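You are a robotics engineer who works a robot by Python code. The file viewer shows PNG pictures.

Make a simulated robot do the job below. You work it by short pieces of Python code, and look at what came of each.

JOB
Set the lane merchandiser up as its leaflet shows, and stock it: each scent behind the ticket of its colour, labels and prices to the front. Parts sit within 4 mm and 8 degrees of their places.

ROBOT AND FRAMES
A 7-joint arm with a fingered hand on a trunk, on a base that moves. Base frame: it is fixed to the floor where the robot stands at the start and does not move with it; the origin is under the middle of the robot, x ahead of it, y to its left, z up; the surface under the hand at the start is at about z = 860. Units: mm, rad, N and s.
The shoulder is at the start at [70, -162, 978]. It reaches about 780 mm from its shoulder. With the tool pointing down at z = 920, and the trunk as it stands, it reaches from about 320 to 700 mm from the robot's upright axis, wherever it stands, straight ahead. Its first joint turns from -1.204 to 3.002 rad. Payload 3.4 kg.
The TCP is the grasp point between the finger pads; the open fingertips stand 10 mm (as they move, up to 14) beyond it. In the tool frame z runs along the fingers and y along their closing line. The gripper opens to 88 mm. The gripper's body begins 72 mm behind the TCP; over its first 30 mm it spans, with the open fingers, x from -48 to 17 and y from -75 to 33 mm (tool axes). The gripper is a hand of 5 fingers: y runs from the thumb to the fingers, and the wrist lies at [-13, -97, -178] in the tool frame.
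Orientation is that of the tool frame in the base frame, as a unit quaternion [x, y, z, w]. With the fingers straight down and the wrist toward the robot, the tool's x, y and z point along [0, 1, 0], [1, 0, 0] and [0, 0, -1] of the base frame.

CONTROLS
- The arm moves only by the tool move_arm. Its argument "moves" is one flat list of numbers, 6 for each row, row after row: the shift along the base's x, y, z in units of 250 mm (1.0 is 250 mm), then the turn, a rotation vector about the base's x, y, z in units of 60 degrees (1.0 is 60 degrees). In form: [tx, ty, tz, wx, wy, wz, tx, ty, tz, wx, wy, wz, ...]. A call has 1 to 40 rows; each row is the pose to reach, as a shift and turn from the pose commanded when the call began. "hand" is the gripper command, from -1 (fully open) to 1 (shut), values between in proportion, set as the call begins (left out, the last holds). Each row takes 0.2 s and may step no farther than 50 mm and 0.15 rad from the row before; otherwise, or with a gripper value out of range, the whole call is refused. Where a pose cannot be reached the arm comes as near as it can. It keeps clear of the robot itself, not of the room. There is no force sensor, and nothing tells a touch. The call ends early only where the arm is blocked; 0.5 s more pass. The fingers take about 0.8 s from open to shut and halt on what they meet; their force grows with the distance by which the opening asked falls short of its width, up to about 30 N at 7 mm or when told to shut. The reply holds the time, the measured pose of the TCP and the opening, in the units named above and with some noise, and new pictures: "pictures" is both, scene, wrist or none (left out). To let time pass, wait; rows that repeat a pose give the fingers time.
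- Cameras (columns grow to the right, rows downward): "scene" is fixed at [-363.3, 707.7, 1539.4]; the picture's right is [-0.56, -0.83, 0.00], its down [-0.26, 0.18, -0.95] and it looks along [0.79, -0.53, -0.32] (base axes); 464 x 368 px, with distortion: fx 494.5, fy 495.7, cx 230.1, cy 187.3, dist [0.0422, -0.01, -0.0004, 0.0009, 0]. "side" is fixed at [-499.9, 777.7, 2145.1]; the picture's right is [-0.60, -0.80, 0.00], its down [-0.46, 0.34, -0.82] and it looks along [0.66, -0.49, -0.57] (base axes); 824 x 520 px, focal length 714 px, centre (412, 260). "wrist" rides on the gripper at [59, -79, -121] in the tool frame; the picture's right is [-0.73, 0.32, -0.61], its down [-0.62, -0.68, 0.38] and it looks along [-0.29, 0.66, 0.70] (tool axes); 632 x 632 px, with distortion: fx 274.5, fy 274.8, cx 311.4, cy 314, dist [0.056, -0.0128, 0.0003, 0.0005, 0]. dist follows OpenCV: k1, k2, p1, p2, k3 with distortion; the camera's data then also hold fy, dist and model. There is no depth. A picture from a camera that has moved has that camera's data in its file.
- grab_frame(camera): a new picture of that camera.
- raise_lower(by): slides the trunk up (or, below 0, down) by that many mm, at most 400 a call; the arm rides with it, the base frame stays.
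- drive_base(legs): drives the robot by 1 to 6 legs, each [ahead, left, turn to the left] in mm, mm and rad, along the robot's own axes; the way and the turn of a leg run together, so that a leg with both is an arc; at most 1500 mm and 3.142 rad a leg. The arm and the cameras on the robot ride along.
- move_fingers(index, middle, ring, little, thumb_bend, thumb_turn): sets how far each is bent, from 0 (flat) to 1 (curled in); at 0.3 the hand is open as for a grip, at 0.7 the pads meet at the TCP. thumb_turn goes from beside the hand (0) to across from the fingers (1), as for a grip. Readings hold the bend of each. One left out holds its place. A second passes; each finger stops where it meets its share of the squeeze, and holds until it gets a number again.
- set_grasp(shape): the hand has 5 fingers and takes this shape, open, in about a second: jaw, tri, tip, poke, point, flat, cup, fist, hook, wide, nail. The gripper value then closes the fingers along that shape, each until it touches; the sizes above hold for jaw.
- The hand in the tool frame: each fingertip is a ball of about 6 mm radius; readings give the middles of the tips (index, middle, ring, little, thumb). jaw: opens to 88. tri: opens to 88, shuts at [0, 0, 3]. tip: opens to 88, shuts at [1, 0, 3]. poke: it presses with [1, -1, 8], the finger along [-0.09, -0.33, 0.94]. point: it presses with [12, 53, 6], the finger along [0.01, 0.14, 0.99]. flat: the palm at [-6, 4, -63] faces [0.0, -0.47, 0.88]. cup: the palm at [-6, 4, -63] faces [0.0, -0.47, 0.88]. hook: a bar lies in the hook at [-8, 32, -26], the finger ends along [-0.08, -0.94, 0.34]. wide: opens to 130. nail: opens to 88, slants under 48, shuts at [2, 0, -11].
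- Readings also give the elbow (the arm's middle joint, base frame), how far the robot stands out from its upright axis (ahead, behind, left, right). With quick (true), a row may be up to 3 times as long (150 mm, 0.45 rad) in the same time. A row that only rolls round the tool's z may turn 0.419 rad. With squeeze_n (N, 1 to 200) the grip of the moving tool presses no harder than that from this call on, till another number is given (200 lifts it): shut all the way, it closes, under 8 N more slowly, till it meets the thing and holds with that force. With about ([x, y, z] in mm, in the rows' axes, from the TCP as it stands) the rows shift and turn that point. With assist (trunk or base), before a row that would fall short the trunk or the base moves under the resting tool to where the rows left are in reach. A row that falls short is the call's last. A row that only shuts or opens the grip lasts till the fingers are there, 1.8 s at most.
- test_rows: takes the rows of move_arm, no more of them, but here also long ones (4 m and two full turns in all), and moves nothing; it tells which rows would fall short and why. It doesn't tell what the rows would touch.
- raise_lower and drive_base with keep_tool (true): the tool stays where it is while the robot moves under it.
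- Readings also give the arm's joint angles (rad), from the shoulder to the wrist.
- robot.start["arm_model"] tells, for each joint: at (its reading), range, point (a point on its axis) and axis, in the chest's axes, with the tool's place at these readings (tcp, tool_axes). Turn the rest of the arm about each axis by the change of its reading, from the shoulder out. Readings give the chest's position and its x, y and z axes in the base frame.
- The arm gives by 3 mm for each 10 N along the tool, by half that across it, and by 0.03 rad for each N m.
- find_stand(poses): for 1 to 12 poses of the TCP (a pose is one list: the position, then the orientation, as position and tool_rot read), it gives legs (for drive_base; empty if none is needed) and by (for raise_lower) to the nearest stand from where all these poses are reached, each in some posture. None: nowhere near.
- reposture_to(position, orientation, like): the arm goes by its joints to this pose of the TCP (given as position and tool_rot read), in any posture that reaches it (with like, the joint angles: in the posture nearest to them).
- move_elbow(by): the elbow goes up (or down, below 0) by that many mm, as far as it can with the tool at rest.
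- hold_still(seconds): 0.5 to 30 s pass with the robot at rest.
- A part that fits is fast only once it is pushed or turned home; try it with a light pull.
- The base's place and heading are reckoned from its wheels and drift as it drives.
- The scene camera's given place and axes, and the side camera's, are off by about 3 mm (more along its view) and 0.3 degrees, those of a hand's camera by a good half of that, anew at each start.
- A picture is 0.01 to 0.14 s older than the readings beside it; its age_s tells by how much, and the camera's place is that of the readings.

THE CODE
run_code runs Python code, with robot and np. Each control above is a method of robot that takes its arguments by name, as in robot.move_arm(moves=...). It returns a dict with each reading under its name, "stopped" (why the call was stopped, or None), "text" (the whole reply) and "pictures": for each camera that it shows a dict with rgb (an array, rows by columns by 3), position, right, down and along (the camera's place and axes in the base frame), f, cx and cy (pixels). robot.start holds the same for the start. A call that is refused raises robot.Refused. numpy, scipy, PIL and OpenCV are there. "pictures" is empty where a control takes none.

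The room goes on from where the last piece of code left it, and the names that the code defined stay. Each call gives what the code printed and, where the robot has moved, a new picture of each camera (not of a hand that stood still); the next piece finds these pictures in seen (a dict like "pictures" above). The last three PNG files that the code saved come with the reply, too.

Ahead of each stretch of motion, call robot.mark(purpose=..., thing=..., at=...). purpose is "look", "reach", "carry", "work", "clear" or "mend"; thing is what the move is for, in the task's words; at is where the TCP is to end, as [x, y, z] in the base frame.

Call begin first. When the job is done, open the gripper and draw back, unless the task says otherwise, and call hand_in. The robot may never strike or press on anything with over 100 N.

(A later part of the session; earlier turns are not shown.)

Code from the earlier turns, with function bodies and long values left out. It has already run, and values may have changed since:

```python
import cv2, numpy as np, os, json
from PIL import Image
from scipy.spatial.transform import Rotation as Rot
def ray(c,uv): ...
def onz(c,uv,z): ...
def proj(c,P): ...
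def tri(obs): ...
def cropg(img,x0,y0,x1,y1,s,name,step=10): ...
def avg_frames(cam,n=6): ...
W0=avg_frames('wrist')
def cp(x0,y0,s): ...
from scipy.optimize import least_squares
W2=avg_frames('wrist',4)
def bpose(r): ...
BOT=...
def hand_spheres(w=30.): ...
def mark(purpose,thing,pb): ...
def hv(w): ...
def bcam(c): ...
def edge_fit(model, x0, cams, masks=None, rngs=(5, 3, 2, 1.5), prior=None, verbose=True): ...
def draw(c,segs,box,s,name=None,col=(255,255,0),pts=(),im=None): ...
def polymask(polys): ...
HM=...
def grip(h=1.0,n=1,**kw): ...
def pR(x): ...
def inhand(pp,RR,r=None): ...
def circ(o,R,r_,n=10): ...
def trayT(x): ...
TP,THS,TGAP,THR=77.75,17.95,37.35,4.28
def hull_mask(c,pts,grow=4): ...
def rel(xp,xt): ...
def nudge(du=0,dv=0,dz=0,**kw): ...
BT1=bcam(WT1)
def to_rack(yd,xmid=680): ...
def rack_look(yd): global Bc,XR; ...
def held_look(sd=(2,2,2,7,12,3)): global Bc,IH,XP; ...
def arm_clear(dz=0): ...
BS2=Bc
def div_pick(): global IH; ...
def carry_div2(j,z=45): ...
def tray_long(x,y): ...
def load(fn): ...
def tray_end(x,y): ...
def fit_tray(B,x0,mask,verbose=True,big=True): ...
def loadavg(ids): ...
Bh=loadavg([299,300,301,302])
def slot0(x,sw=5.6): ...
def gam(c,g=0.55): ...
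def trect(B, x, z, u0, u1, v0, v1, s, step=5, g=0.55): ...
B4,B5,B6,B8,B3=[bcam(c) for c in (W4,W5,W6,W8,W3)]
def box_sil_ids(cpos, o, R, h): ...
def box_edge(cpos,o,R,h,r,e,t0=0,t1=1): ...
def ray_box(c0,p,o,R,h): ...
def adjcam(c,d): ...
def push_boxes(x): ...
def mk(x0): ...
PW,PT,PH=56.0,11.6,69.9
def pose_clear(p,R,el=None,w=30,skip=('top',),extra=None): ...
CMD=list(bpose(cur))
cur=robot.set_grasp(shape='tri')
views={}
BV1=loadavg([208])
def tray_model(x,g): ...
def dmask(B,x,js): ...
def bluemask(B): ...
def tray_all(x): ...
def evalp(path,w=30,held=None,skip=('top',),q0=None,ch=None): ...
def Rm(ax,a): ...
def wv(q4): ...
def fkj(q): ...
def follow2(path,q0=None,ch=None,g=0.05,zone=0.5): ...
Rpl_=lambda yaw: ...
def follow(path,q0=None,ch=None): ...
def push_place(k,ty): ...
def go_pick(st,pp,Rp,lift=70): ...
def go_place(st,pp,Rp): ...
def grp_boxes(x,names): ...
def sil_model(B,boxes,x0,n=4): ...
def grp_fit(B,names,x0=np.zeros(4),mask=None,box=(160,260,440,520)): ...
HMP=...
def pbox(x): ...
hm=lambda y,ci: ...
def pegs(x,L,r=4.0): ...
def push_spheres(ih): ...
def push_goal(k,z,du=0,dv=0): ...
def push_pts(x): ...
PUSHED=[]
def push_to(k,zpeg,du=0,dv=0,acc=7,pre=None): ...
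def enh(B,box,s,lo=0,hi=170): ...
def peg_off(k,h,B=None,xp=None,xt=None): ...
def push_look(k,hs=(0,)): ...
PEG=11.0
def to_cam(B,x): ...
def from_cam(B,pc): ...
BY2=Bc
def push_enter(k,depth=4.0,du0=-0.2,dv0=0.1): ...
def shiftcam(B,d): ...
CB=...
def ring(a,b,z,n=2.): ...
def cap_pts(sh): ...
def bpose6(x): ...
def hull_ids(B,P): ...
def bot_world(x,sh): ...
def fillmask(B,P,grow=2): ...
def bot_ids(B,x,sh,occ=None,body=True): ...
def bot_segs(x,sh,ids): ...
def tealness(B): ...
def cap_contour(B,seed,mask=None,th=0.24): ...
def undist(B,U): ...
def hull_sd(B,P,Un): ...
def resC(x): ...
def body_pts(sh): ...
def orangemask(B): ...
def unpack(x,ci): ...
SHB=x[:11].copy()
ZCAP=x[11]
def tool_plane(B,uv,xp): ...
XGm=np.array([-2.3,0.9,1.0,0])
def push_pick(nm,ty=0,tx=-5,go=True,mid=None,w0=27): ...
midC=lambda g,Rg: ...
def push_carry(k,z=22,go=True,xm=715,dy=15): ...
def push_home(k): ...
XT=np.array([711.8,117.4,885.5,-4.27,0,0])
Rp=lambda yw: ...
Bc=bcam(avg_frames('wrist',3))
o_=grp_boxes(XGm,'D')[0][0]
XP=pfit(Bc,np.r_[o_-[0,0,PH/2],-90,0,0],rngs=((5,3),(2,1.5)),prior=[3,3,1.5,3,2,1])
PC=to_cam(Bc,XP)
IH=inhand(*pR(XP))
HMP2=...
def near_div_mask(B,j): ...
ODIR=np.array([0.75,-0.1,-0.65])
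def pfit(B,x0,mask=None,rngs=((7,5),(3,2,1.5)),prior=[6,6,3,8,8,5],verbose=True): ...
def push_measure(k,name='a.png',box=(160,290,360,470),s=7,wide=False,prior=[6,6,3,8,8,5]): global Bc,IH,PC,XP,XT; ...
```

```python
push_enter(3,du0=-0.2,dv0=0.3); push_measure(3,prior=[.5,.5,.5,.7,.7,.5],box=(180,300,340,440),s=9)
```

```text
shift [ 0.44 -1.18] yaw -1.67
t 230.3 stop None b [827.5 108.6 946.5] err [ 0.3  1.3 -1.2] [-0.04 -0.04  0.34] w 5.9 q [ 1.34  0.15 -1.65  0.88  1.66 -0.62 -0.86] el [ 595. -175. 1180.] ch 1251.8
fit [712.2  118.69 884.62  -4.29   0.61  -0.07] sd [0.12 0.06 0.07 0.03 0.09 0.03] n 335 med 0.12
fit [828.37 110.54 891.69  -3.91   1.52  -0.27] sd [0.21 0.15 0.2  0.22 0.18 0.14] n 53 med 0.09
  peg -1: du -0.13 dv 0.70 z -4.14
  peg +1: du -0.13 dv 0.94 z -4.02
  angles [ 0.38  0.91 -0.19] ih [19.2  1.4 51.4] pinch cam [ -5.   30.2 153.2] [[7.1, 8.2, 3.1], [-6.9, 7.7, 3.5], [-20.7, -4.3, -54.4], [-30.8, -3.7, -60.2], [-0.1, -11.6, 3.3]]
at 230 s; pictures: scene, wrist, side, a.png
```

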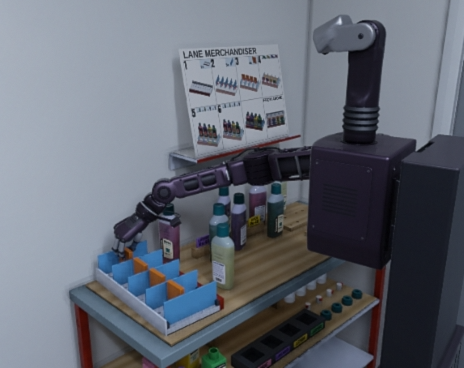

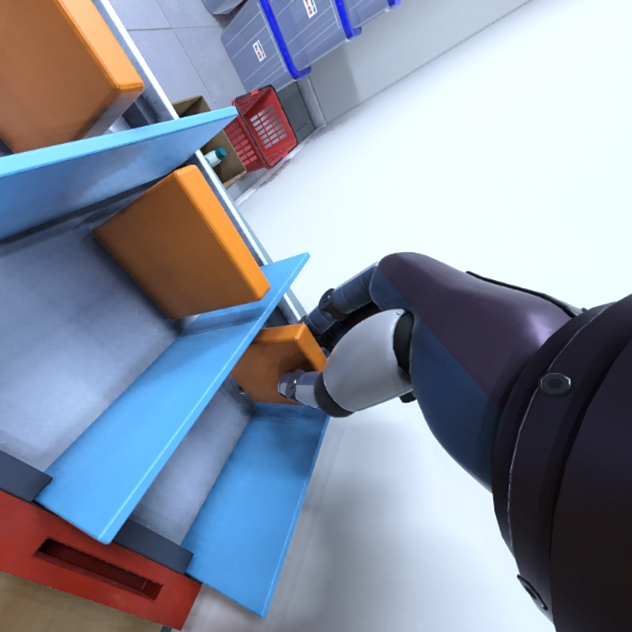

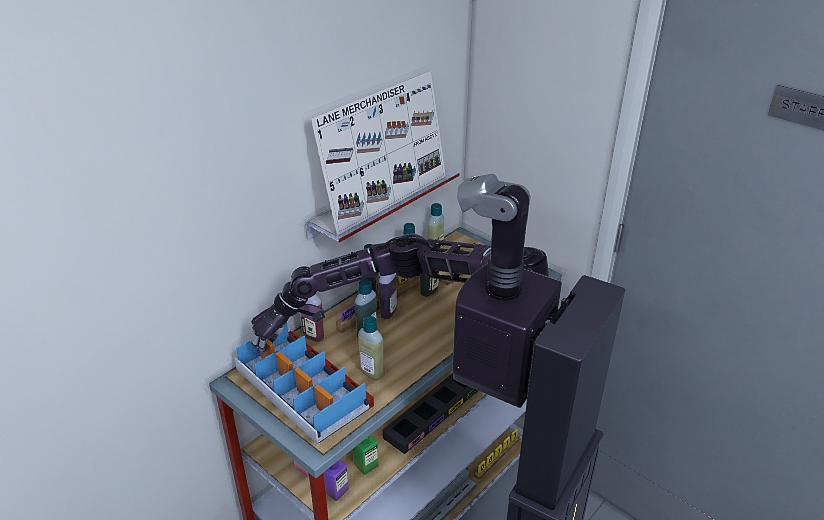

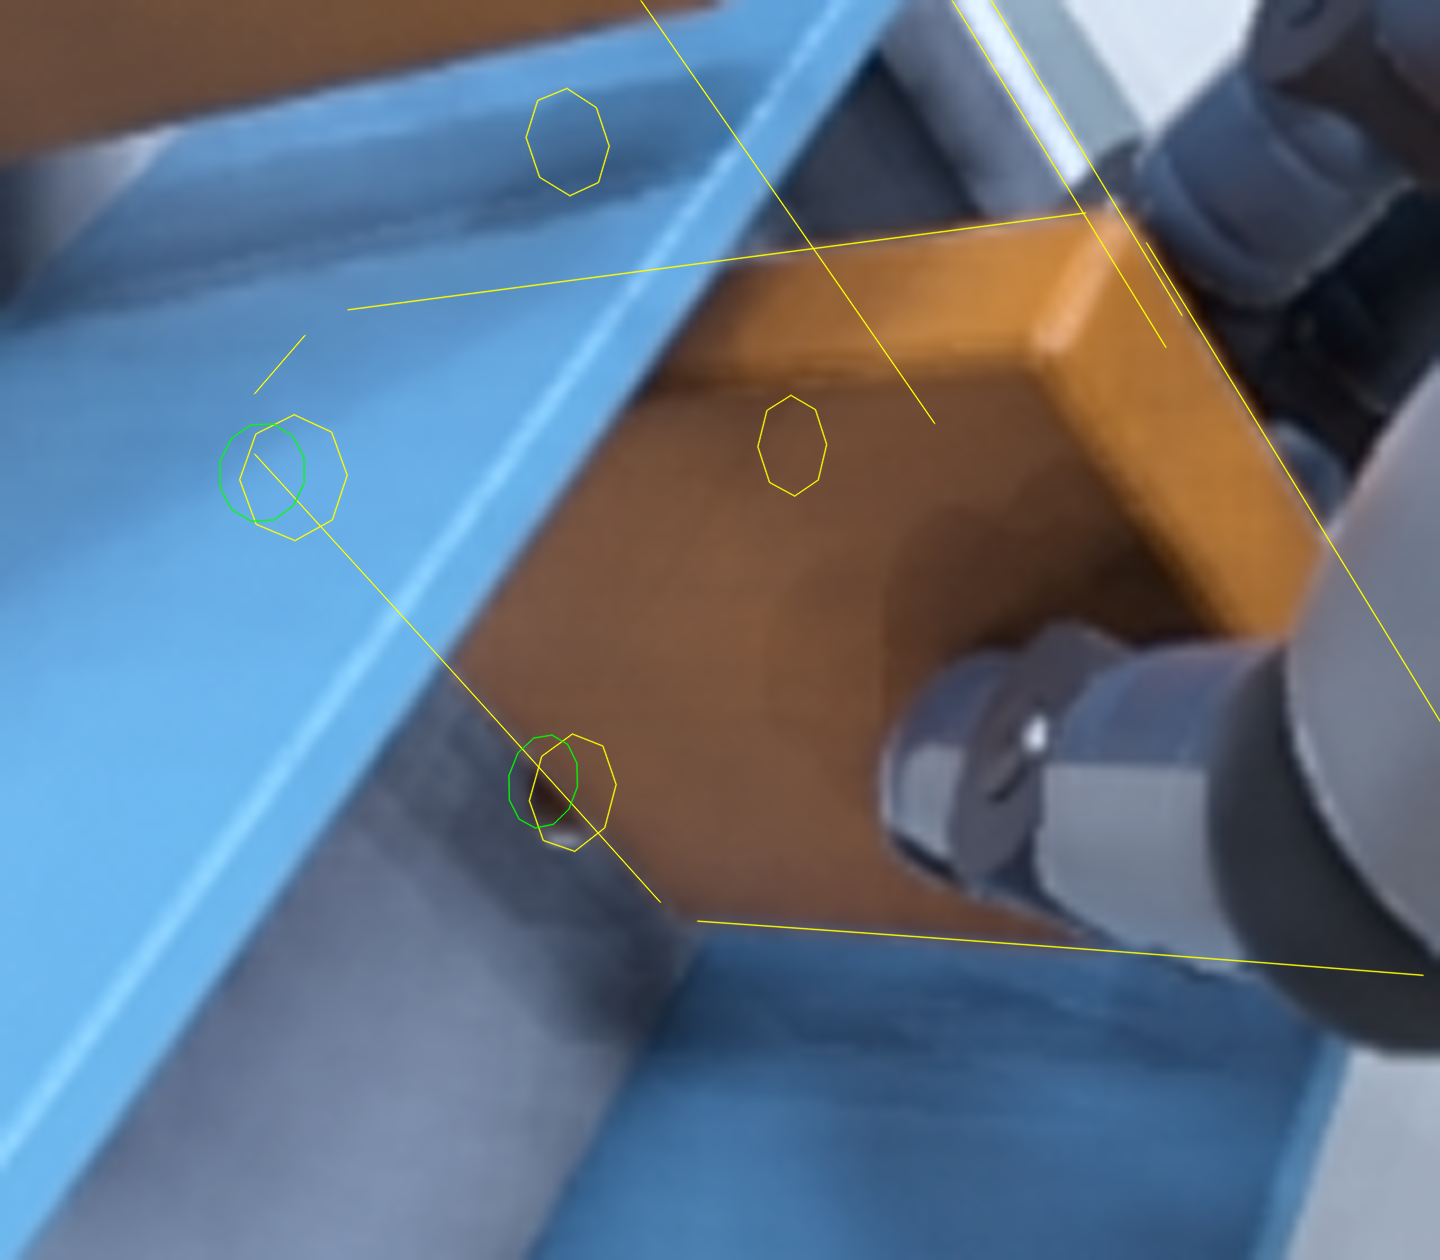

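```python
z=rel(XP,XT)[0][2]; mark('work','pusher',CMD[0]-[0,0,z+1]); nudge(dz=-(z+3.3),acc=3)
push_measure(3,prior=[.5,.5,.5,.7,.7,.5],box=(180,300,340,440),s=6)
if rel(XP,XT)[0][2]<1.2:
    mark('clear','pusher',CMD[0]+[0,0,60]); grip(hv(27)); PUSHED.append(np.r_[1.5*TP,0,0,0,0,0])
```

```text
t 231.4 stop None b [827.8 108.9 938.7] err [0.6 1.4 1.2] [-0.15 -0.25  0.2 ] w 6.1 q [ 1.32  0.13 -1.63  0.85  1.66 -0.61 -0.9 ] el [ 594. -171. 1176.] ch 1252.3
fit [712.62 117.57 884.73  -4.34   0.51  -0.05] sd [0.1  0.05 0.06 0.03 0.08 0.05] n 276 med 0.16
fit [829.39 109.89 884.09  -4.47   1.03   0.16] sd [0.21 0.16 0.2  0.24 0.2  0.14] n 46 med 0.03
  peg -1: du 0.36 dv 1.31 z -11.67
  peg +1: du 0.36 dv 1.23 z -11.80
  angles [-0.13  0.51  0.21] ih [18.6  0.6 51.4] pinch cam [ -4.4  30.3 153.7] [[7.1, 8.2, 3.1], [-7.7, 7.4, 3.6], [-20.7, -4.3, -54.4], [-30.8, -3.7, -60.2], [-0.5, -11.6, 3.4]]
t 232.9 stop None b [828.6 108.8 937.1] err [ 1.4  1.3 -0.4] [-0.11 -0.03  0.09] w 28.7 q [ 1.31  0.13 -1.63  0.84  1.66 -0.61 -0.9 ] el [ 595. -172. 1172.] ch 1251.9
  tips [[7.1, 18.8, 3.1], [-7.3, 20.0, 2.7], [-20.5, -6.1, -48.3], [-30.5, -7.0, -53.5], [-0.3, -20.4, 1.9]] [0.58, 0.58, 0.96, 0.98, 0.56, 1.0]
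at 233 s; pictures: scene, wrist, side, a.png
```

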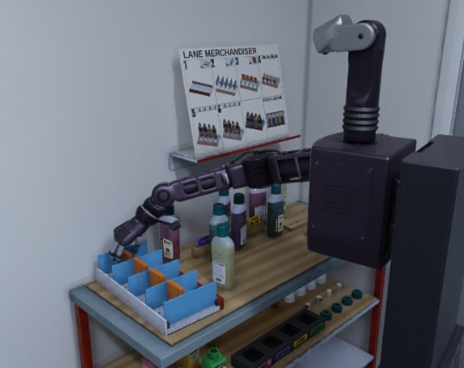

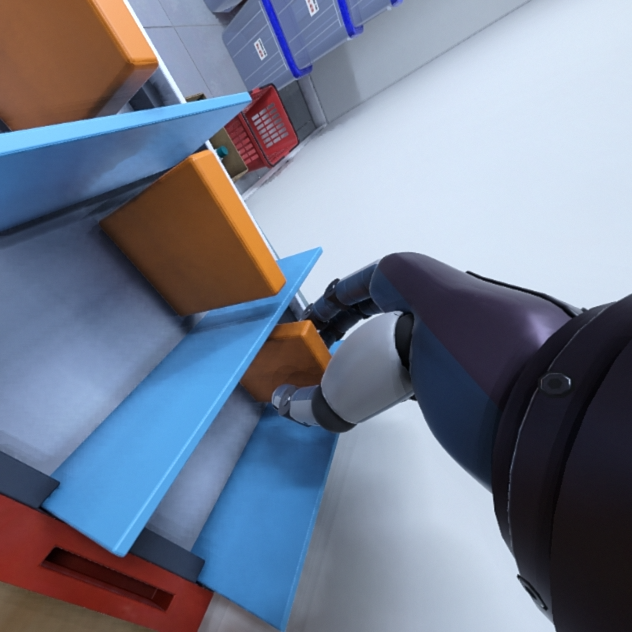

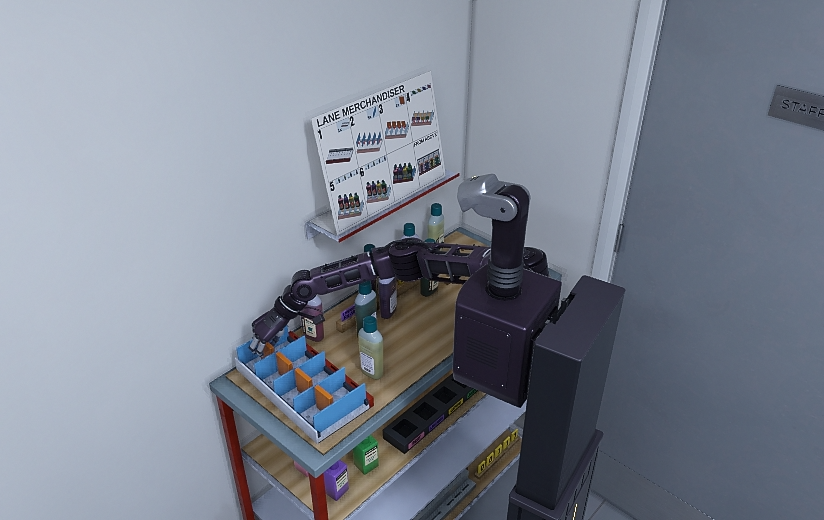

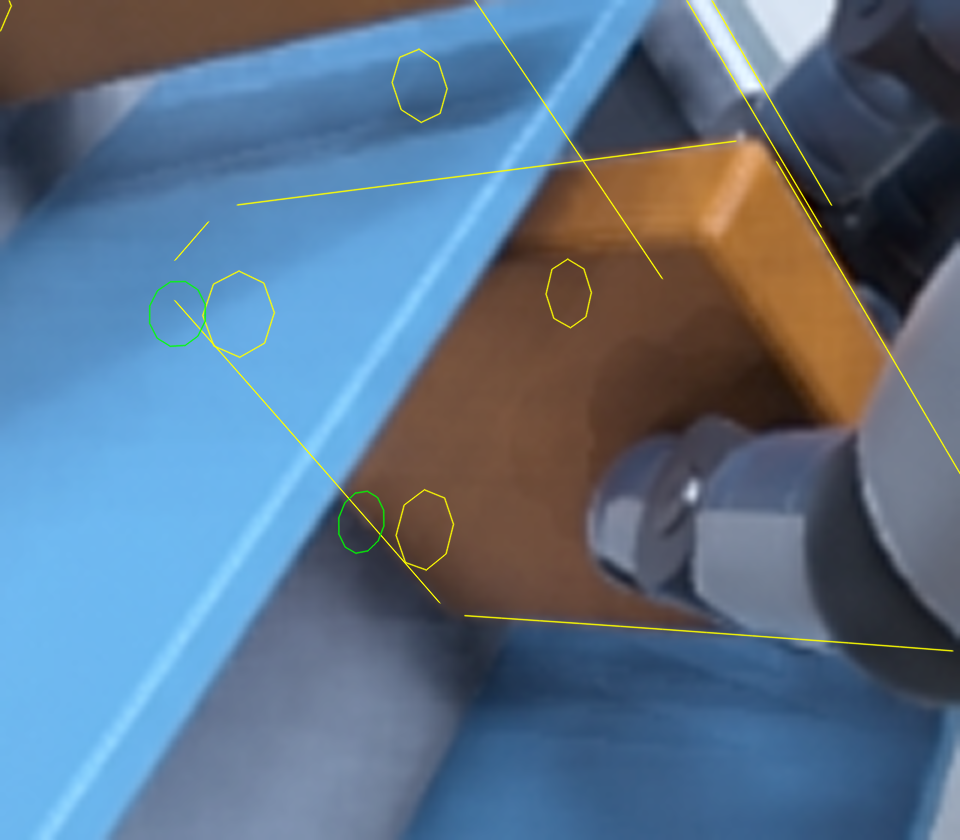

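```python
XT=np.array([712.2,117.7,885.3,-4.28,0,0])
for n in['W0','W1','W2','W3']: print(n,bcam(globals()[n])['position'].round(),proj(bcam(globals()[n]),[[806,-150,900],[806,-378,900]]).round().tolist())
for k,v in views.items():
    c=bcam(load(f'pics/{v[0]:03d}_wrist.json')); U=proj(c,[[806,-150,900],[806,-378,900]])
    if ((U>0)&(U<632)).all(1).any(): print(np.round(k),v,U.round().tolist())
Image.fromarray(cv2.resize(gam(BT1,.8)['rgb'],None,fx=2,fy=2,interpolation=cv2.INTER_CUBIC)).save('a.png'); Image.fromarray(cv2.resize(gam(BS2,.8)['rgb'],None,fx=2,fy=2,interpolation=cv2.INTER_CUBIC)).save('b.png'); cropg(B3['rgb'],100,200,400,500,4,'c.png',20);
```

```text
W0 [ 419. -185. 1326.] [[193.0, 228.0], [293.0, 292.0]]
W1 [ 418. -184. 1545.] [[165.0, 283.0], [249.0, 327.0]]
W2 [ 637.  -25. 1545.] [[202.0, 439.0], [271.0, 517.0]]
W3 [ 619.  -56. 1545.] [[180.0, 383.0], [269.0, 418.0]]
[ 419. -185. 1326.] [1, 14, 15, 16, 17, 18, 19, 21] [[193.0, 228.0], [293.0, 292.0]]
[ 418. -184. 1545.] [23, 24, 25, 26, 27, 28, 29, 30, 31] [[165.0, 283.0], [249.0, 327.0]]
[ 637.  -25. 1545.] [41, 42, 43, 44, 45, 51] [[202.0, 439.0], [271.0, 517.0]]
[ 620.  -56. 1545.] [53, 54, 55, 56, 58] [[180.0, 383.0], [269.0, 418.0]]
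[ 593.  110. 1086.] [81, 82, 83, 84, 85, 86, 87, 88, 89] [[498.0, 512.0], [690.0, 658.0]]
[ 604.  121. 1064.] [91, 92, 93, 94, 95] [[525.0, 489.0], [712.0, 622.0]]
[ 604.  118. 1056.] [97, 98, 99, 100, 101] [[538.0, 482.0], [733.0, 616.0]]
[ 604.  122. 1054.] [103, 104, 105, 106, 107] [[528.0, 480.0], [710.0, 613.0]]
[ 607.  120. 1060.] [109, 110, 111, 112, 113] [[536.0, 481.0], [727.0, 616.0]]
[ 607.  119. 1061.] [115, 116, 117, 118, 119] [[535.0, 481.0], [726.0, 616.0]]
[ 612.  127. 1060.] [121, 122, 123, 124, 125] [[525.0, 481.0], [697.0, 612.0]]
[ 610.  129. 1053.] [127, 128, 129, 130, 131] [[527.0, 475.0], [696.0, 605.0]]
[ 614.  125. 1044.] [133, 134, 135, 136, 137] [[547.0, 473.0], [726.0, 607.0]]
[ 615.  126. 1050.] [139, 140, 141, 142, 143] [[543.0, 476.0], [722.0, 610.0]]
[ 613.  126. 1046.] [145, 146, 147, 148, 149] [[548.0, 475.0], [728.0, 610.0]]
[ 614.  126. 1047.] [151, 152, 153, 154, 155] [[546.0, 474.0], [725.0, 609.0]]
[ 615.  126. 1046.] [159] [[548.0, 474.0], [727.0, 609.0]]
[ 612. -162. 1239.] [161, 162, 163, 164] [[148.0, 358.0], [315.0, 366.0]]
[ 736.  120. 1110.] [182, 183, 184, 185] [[544.0, 536.0], [-10000.0, -10000.0]]
[ 734.  112. 1090.] [187, 188, 189, 190] [[576.0, 557.0], [-10000.0, -10000.0]]
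[ 736.  117. 1084.] [192, 193, 194, 195] [[591.0, 565.0], [-10000.0, -10000.0]]
[ 735.  115. 1072.] [197, 198, 199] [[609.0, 570.0], [-10000.0, -10000.0]]
[ 736.  116. 1070.] [201, 202, 203, 204, 205] [[613.0, 571.0], [-10000.0, -10000.0]]
[ 682.  103. 1187.] [208] [[430.0, 465.0], [582.0, 535.0]]
[ 596.   41. 1236.] [248, 249, 250] [[355.0, 415.0], [479.0, 471.0]]
[ 523.  129. 1092.] [260, 261, 262, 263] [[486.0, 400.0], [632.0, 486.0]]
[ 509.   98. 1056.] [266, 267, 268, 269, 270, 271, 272] [[532.0, 455.0], [744.0, 598.0]]
[ 506.   98. 1043.] [274, 275, 276, 277] [[542.0, 452.0], [759.0, 598.0]]
[ 507.  100. 1036.] [279, 280, 281, 282] [[551.0, 451.0], [770.0, 597.0]]
[ 506.   98. 1023.] [284, 285, 286] [[560.0, 444.0], [-10000.0, -10000.0]]
[ 501.  134. 1116.] [299, 300, 301, 302] [[542.0, 336.0], [691.0, 430.0]]
[ 500.  126. 1093.] [304, 305, 306, 307] [[578.0, 325.0], [750.0, 428.0]]
[ 500.  125. 1087.] [309, 310, 311, 312] [[589.0, 320.0], [769.0, 425.0]]
[ 499.  125. 1086.] [314, 315, 316, 317] [[593.0, 322.0], [776.0, 430.0]]
[ 503.  126. 1088.] [319, 320, 321, 322] [[593.0, 327.0], [775.0, 435.0]]
[ 504.  127. 1081.] [324, 325, 326, 327] [[598.0, 325.0], [782.0, 434.0]]
[ 502.  123. 1072.] [329] [[608.0, 320.0], [798.0, 431.0]]
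at 233 s; pictures: a.png, b.png, c.png
```

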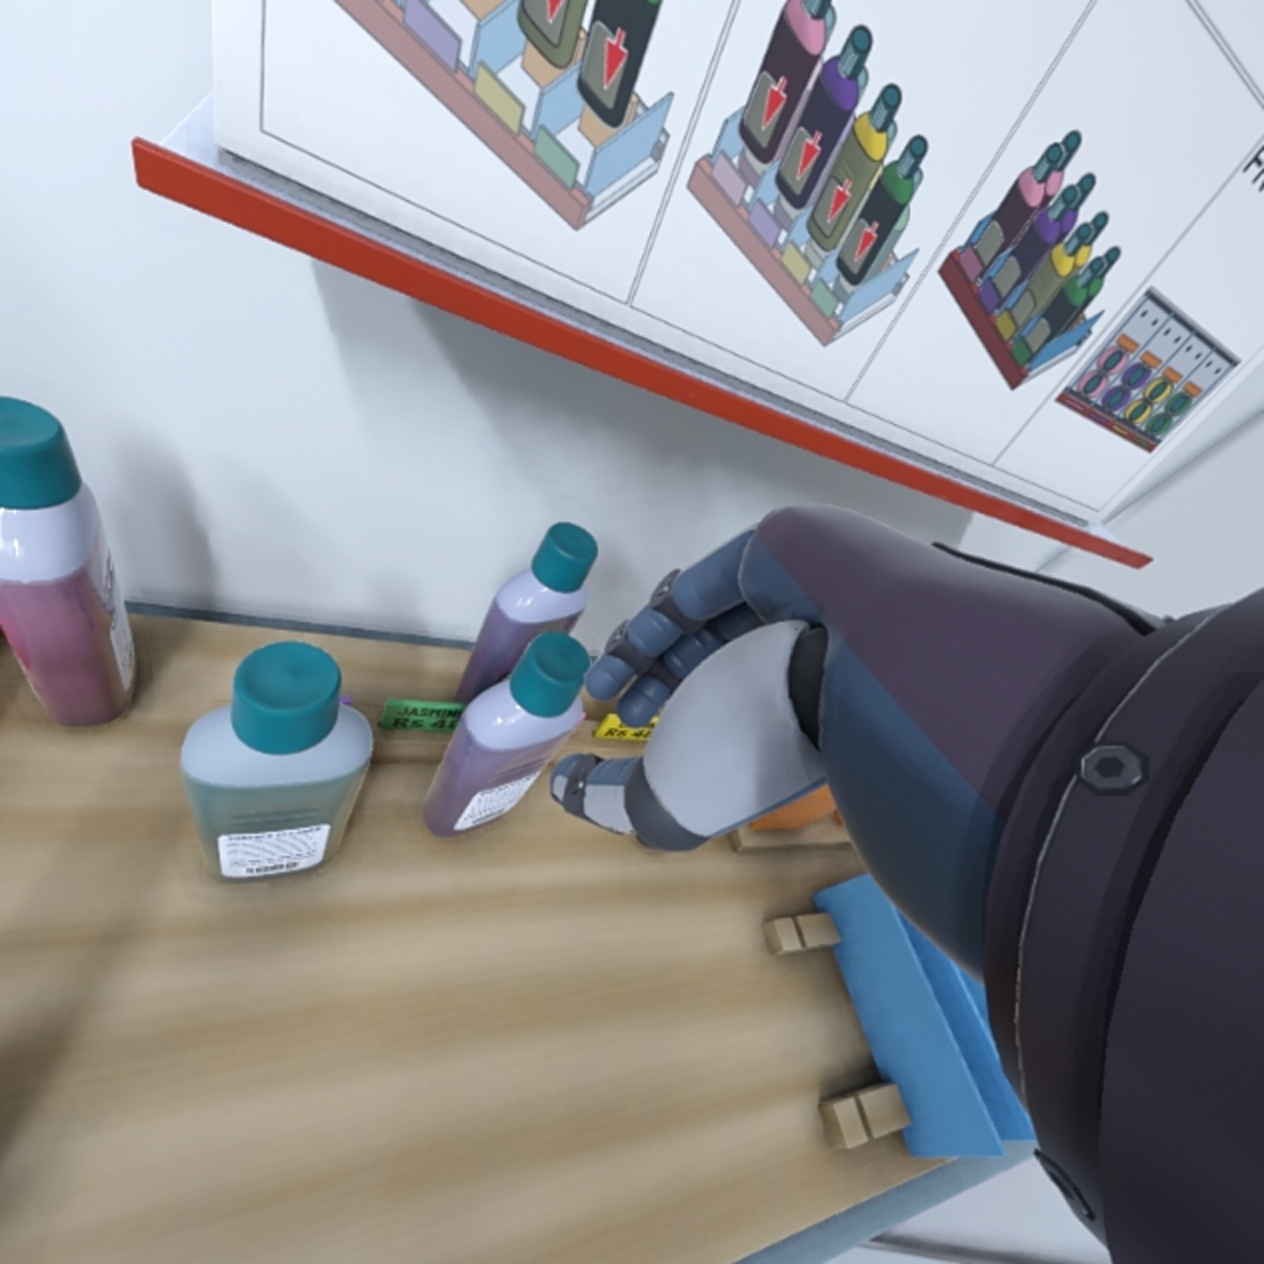

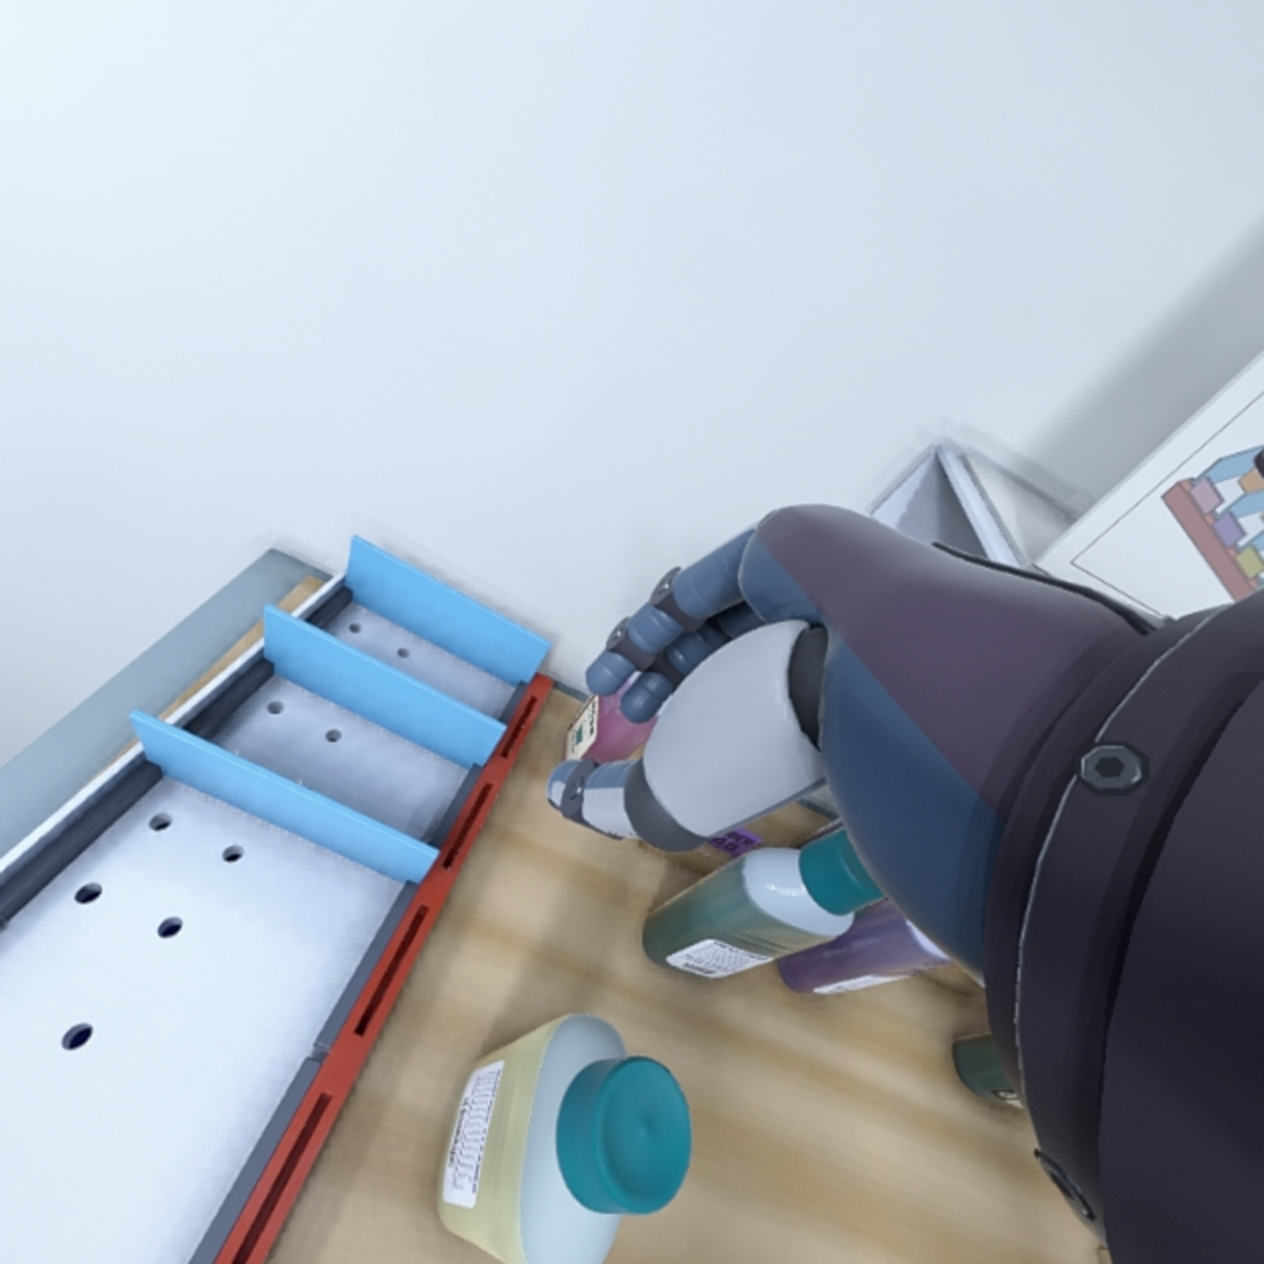

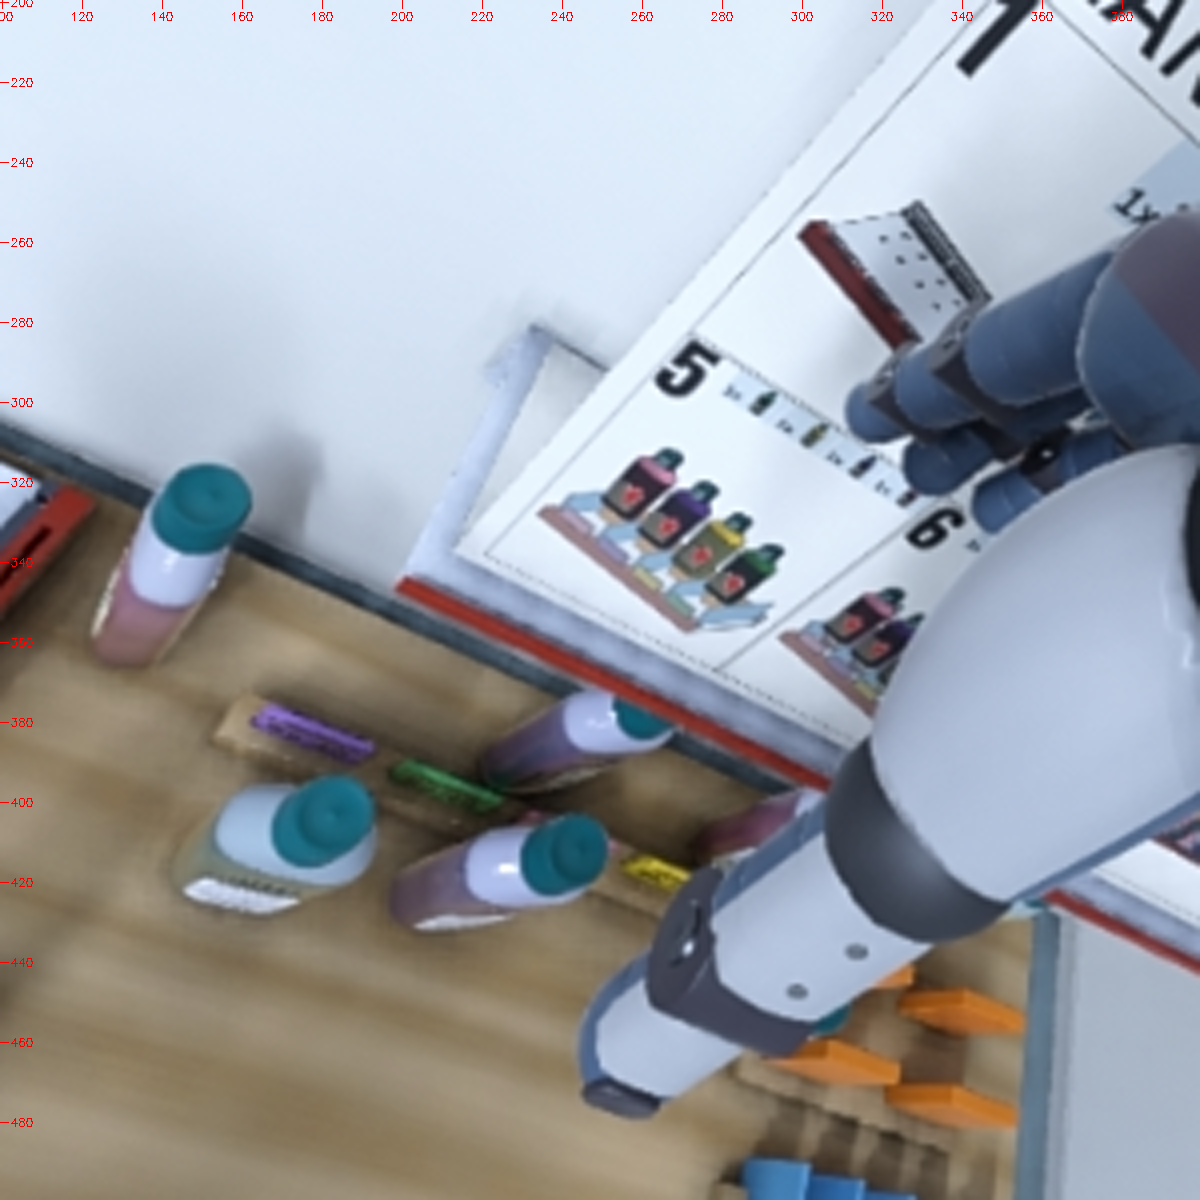

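```python
SHC=np.r_[16.8,15.9,28.4,SHB[3:]]
def cap_fit(obs,x0,zfree=False):
    CTs=[(B,undist(B,cap_contour(B,proj(B,np.r_[x0[:2],ZCAP-12]),m))) for B,m in obs]
    def res(x): 
        P=cap_pts(SHC)+np.r_[x[:2],x[2] if zfree else ZCAP]; return np.concatenate([hull_sd(B,P,U) for B,U in CTs]+[[1e-3*(x[2]-ZCAP)]])
    s=least_squares(res,np.r_[x0[:2],ZCAP],loss='cauchy',f_scale=0.7); return s.x,np.median(np.abs(s.fun))
T1=shiftcam(BT1,np.array([-3,0,0])); S2=shiftcam(BS2,np.array([-.5,1,0])); V1=shiftcam(BV1,np.array([-3.3,-1.3,0])); Hh=shiftcam(Bh,np.array([1.5,-1,0])); B0=bcam(W0); B2=bcam(W2)
for k,vs in {'pink1':[('T1',T1),('B3',B3),('Hh',Hh),('B0',B0)],'yel1':[('S2',S2),('B0',B0)],'green1':[('T1',T1),('S2',S2),('B3',B3),('B0',B0)],'purp1':[('T1',T1),('B3',B3),('B0',B0)],'purp2':[('T1',T1),('B0',B0)]}.items():
    for n,B in vs:
        x,e=cap_fit([(B,HM)],np.array(BOT[k],float)); print(k,n,x[:2].round(1),round(e,2))
cropg(gam(T1,.8)['rgb'],150,320,350,400,7,'a.png'); cropg(gam(B0,.8)['rgb'],130,150,330,330,7,'b.png'); cropg(gam(BY2,.7)['rgb'],0,0,120,170,7,'c.png');
```

```text
pink1 T1 [837.9 -46.1] 0.27
pink1 B3 [837.1 -45.6] 0.59
pink1 Hh [842.3 -49.7] 0.55
pink1 B0 [840. -48.] 0.52
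yel1 S2 [619.6 -52.9] 0.34
yel1 B0 [623.4 -54.2] 0.52
green1 T1 [ 736.9 -150.5] 0.27
green1 S2 [ 735.6 -150.4] 0.74
green1 B3 [ 736.3 -148.4] 0.4
green1 B0 [ 739.1 -150.8] 0.52
purp1 T1 [ 758.9 -257.2] 0.31
purp1 B3 [ 758.2 -254.5] 0.65
purp1 B0 [ 761.3 -256.7] 0.43
purp2 T1 [ 845.1 -276.6] 0.58
purp2 B0 [ 847.1 -276.5] 0.58
at 233 s; pictures: a.png, b.png, c.png
```

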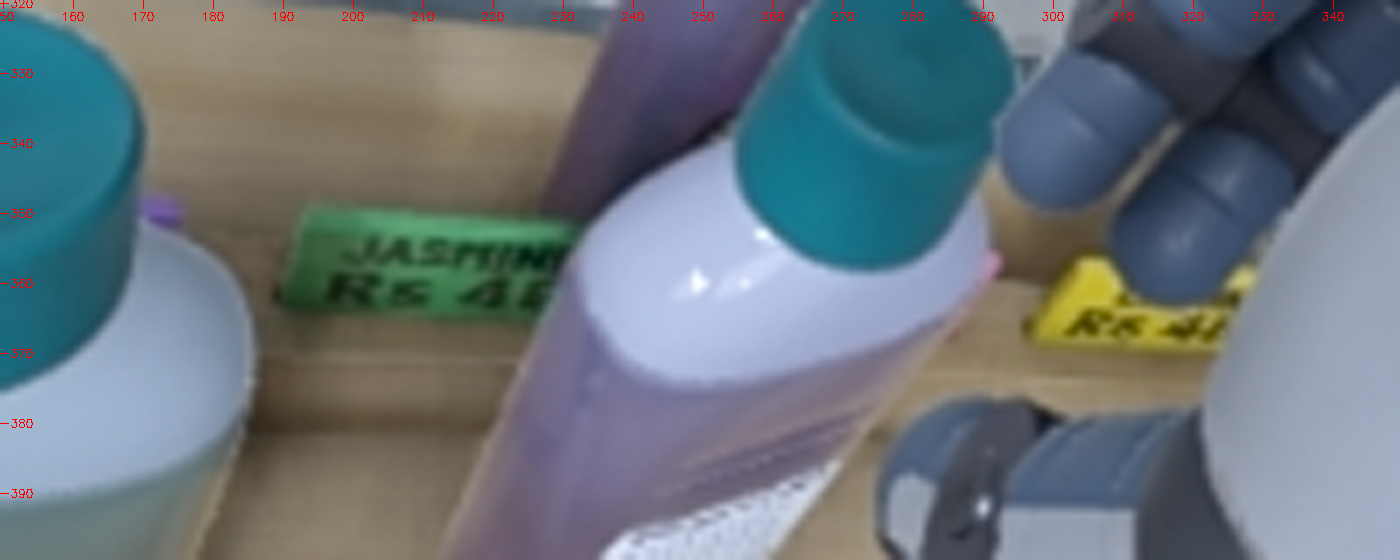

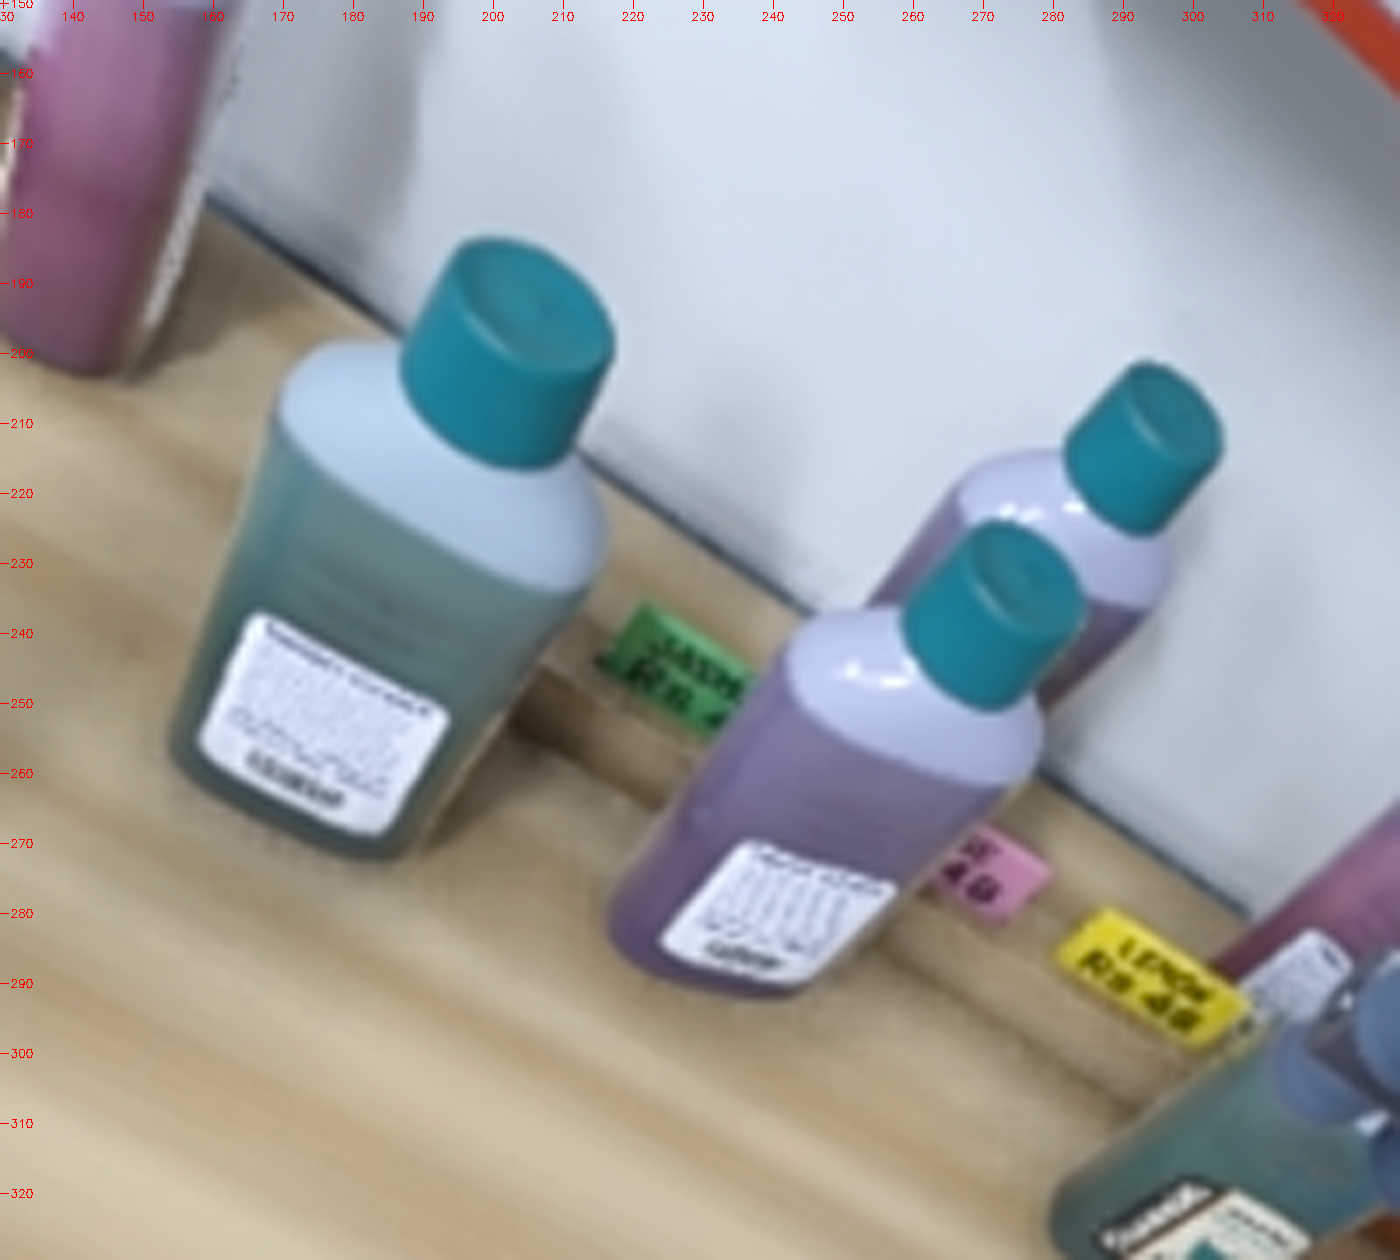

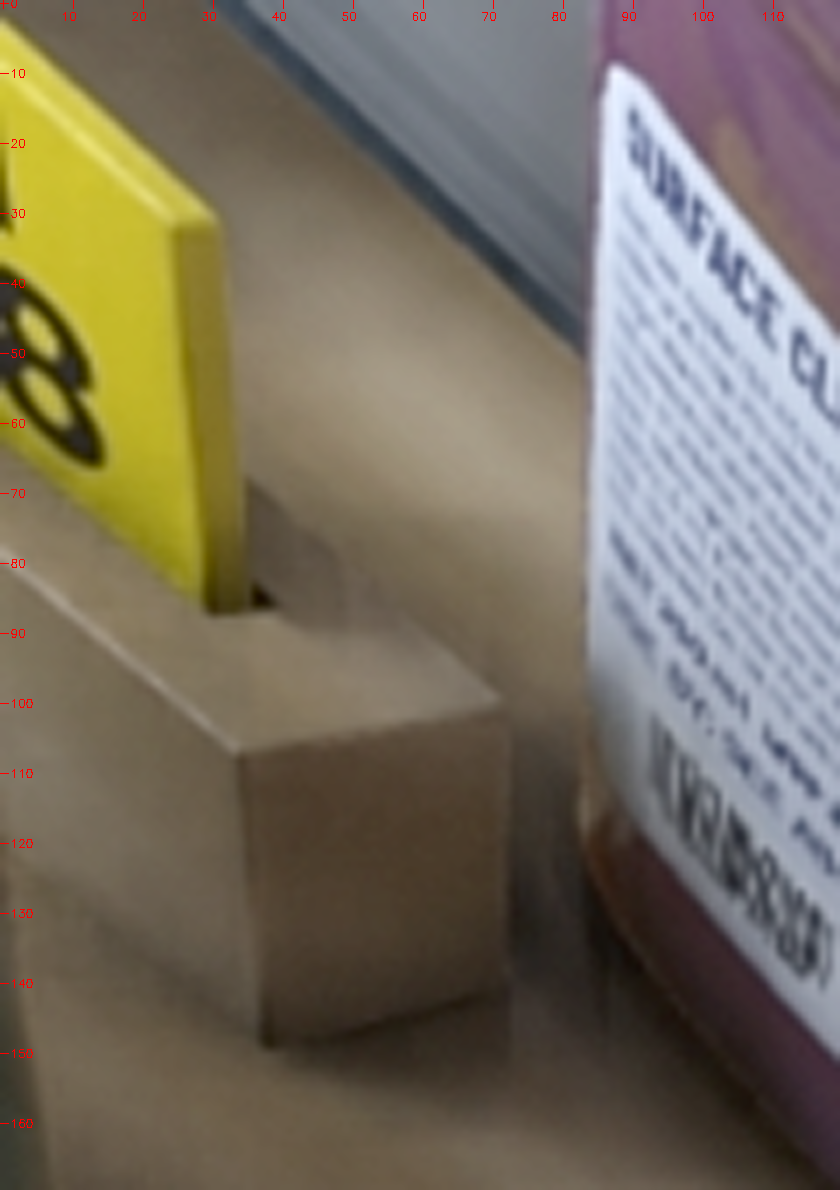

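```python
BOT.update(pink1=[837.5,-46],yel1=[619.5,-53],green1=[736.3,-150],purp1=[758.3,-256.5],purp2=[844,-276])
qa=cp(150,320,7); qb=cp(130,150,7); qc=cp(0,0,7); q3=cp(100,200,4); Y2=CB[3]
print('yel TR',tri([(Y2,qc(195,218)),(B0,qb(1253,1010))]))
print('yel TL',tri([(T1,qa(1082,260)),(B0,qb(1103,908)),(B3,q3(632,855))]))
print('yel BL',tri([(T1,qa(1032,338)),(B0,qb(1055,950))]))
print('grn TL',tri([(T1,qa(304,211)),(B0,qb(645,604)),(B3,q3(405,760))]))
print('grn BL',tri([(T1,qa(284,305)),(B0,qb(606,662))]))
print('pink TR',tri([(T1,qa(1002,258)),(B0,qb(1052,872)),(CB[0],cp(20,40,4)(225,420))]))
print('purp TR',tri([(T1,qa(181,205)),(B3,q3(375,742))]), onz(B3,q3(262,704),913))
for z in(861,863,865):
    P=onz(Y2,qc(268,1050),z); print('bar foot',P.round(1),onz(Y2,qc(510,988),z).round(1))
o,v=ray(Y2,qc(240,755)); P=onz(Y2,qc(268,1050),863); t=(P[0]-o[0])/v[0]; zt=(o+v*t)[2]; print('bar top',o+v*t,onz(Y2,qc(503,703),zt),'slot',onz(Y2,qc(208,615),zt),onz(Y2,qc(278,606),zt),onz(Y2,qc(250,610),zt))
Pq=onz(Y2,qc(208,615),zt); o,v=ray(Y2,qc(172,228)); print('ticket top',o+v*(Pq[1]-o[1])/v[1],o+v*(Pq[0]-o[0])/v[0])
```

```text
yel TR (array([ 799.1, -400.8,  927.4]), [[1.9, -2.0], [-0.4, 0.5]])
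yel TL (array([ 797.8, -338.8,  931.6]), [[-2.5, 0.6], [-1.5, -0.9], [2.9, 1.0]])
yel BL (array([ 792.1, -339.9,  911.1]), [[0.2, -0.2], [-0.2, 0.0]])
grn TL (array([ 802. , -194.1,  926.3]), [[-0.8, 0.1], [-1.5, -0.3], [1.7, 0.1]])
grn BL (array([ 792.8, -195.3,  910.6]), [[0.6, -0.1], [-0.4, -0.1]])
pink TR (array([ 799.9, -325.7,  928.6]), [[-0.4, 0.1], [-0.0, 0.8], [1.2, -2.2]])
purp TR (array([ 807.2, -175.5,  916.6]), [[-1.0, 0.4], [0.6, -0.1]]) [ 804.72 -115.84  913.  ]
bar foot [ 791.9 -407.2  861. ] [ 816.  -407.9  861. ]
bar foot [ 790.5 -408.7  863. ] [ 814.4 -409.3  863. ]
bar foot [ 789.1 -410.1  865. ] [ 812.8 -410.8  865. ]
bar top [ 790.53 -408.57  893.15] [ 814.46 -408.4   893.15] slot [ 799.76 -397.38  893.15] [ 805.6  -397.48  893.15] [ 803.2  -397.47  893.15]
ticket top [ 799.67 -397.38  922.79] [ 799.76 -397.3   922.72]
at 233 s; pictures: none, as the robot has not moved
```

```python
Sc=bcam(avg_frames('scene',8)); Sd=bcam(avg_frames('side',8)); p,R=bpose(cur)
def sph_draw(B,S,box,s,im=None,col=(255,255,0)):
    segs=[]
    for h in S:
        v=h[:3]-B['position']; v/=np.linalg.norm(v); e1=np.cross(v,[0,0,1]); e1/=np.linalg.norm(e1); segs+=circ(h[:3],np.c_[e1,np.cross(v,e1),v],h[3],14)
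    return draw(B,segs,box,s,col=col,im=im)
H=hand_spheres(28); Hw=np.c_[H[:,:3]@R.T+p,H[:,3]]
print([proj(B,p).round() for B in(Sc,Sd)])
a=cropg(gam(Sc,.6)['rgb'],105,165,215,275,7,None); b=sph_draw(gam(Sc,.6),Hw[-12:],(105,165,215,275),7)
c=cropg(gam(Sd,.6)['rgb'],240,255,350,365,7,None); d=sph_draw(gam(Sd,.6),Hw[-12:],(240,255,350,365),7)
Image.fromarray(np.vstack([np.hstack([a,b]),np.hstack([c,d])])).save('a.png')
```

```text
[array([126., 257.]), array([268., 349.])]
at 233 s; pictures: a.png
```

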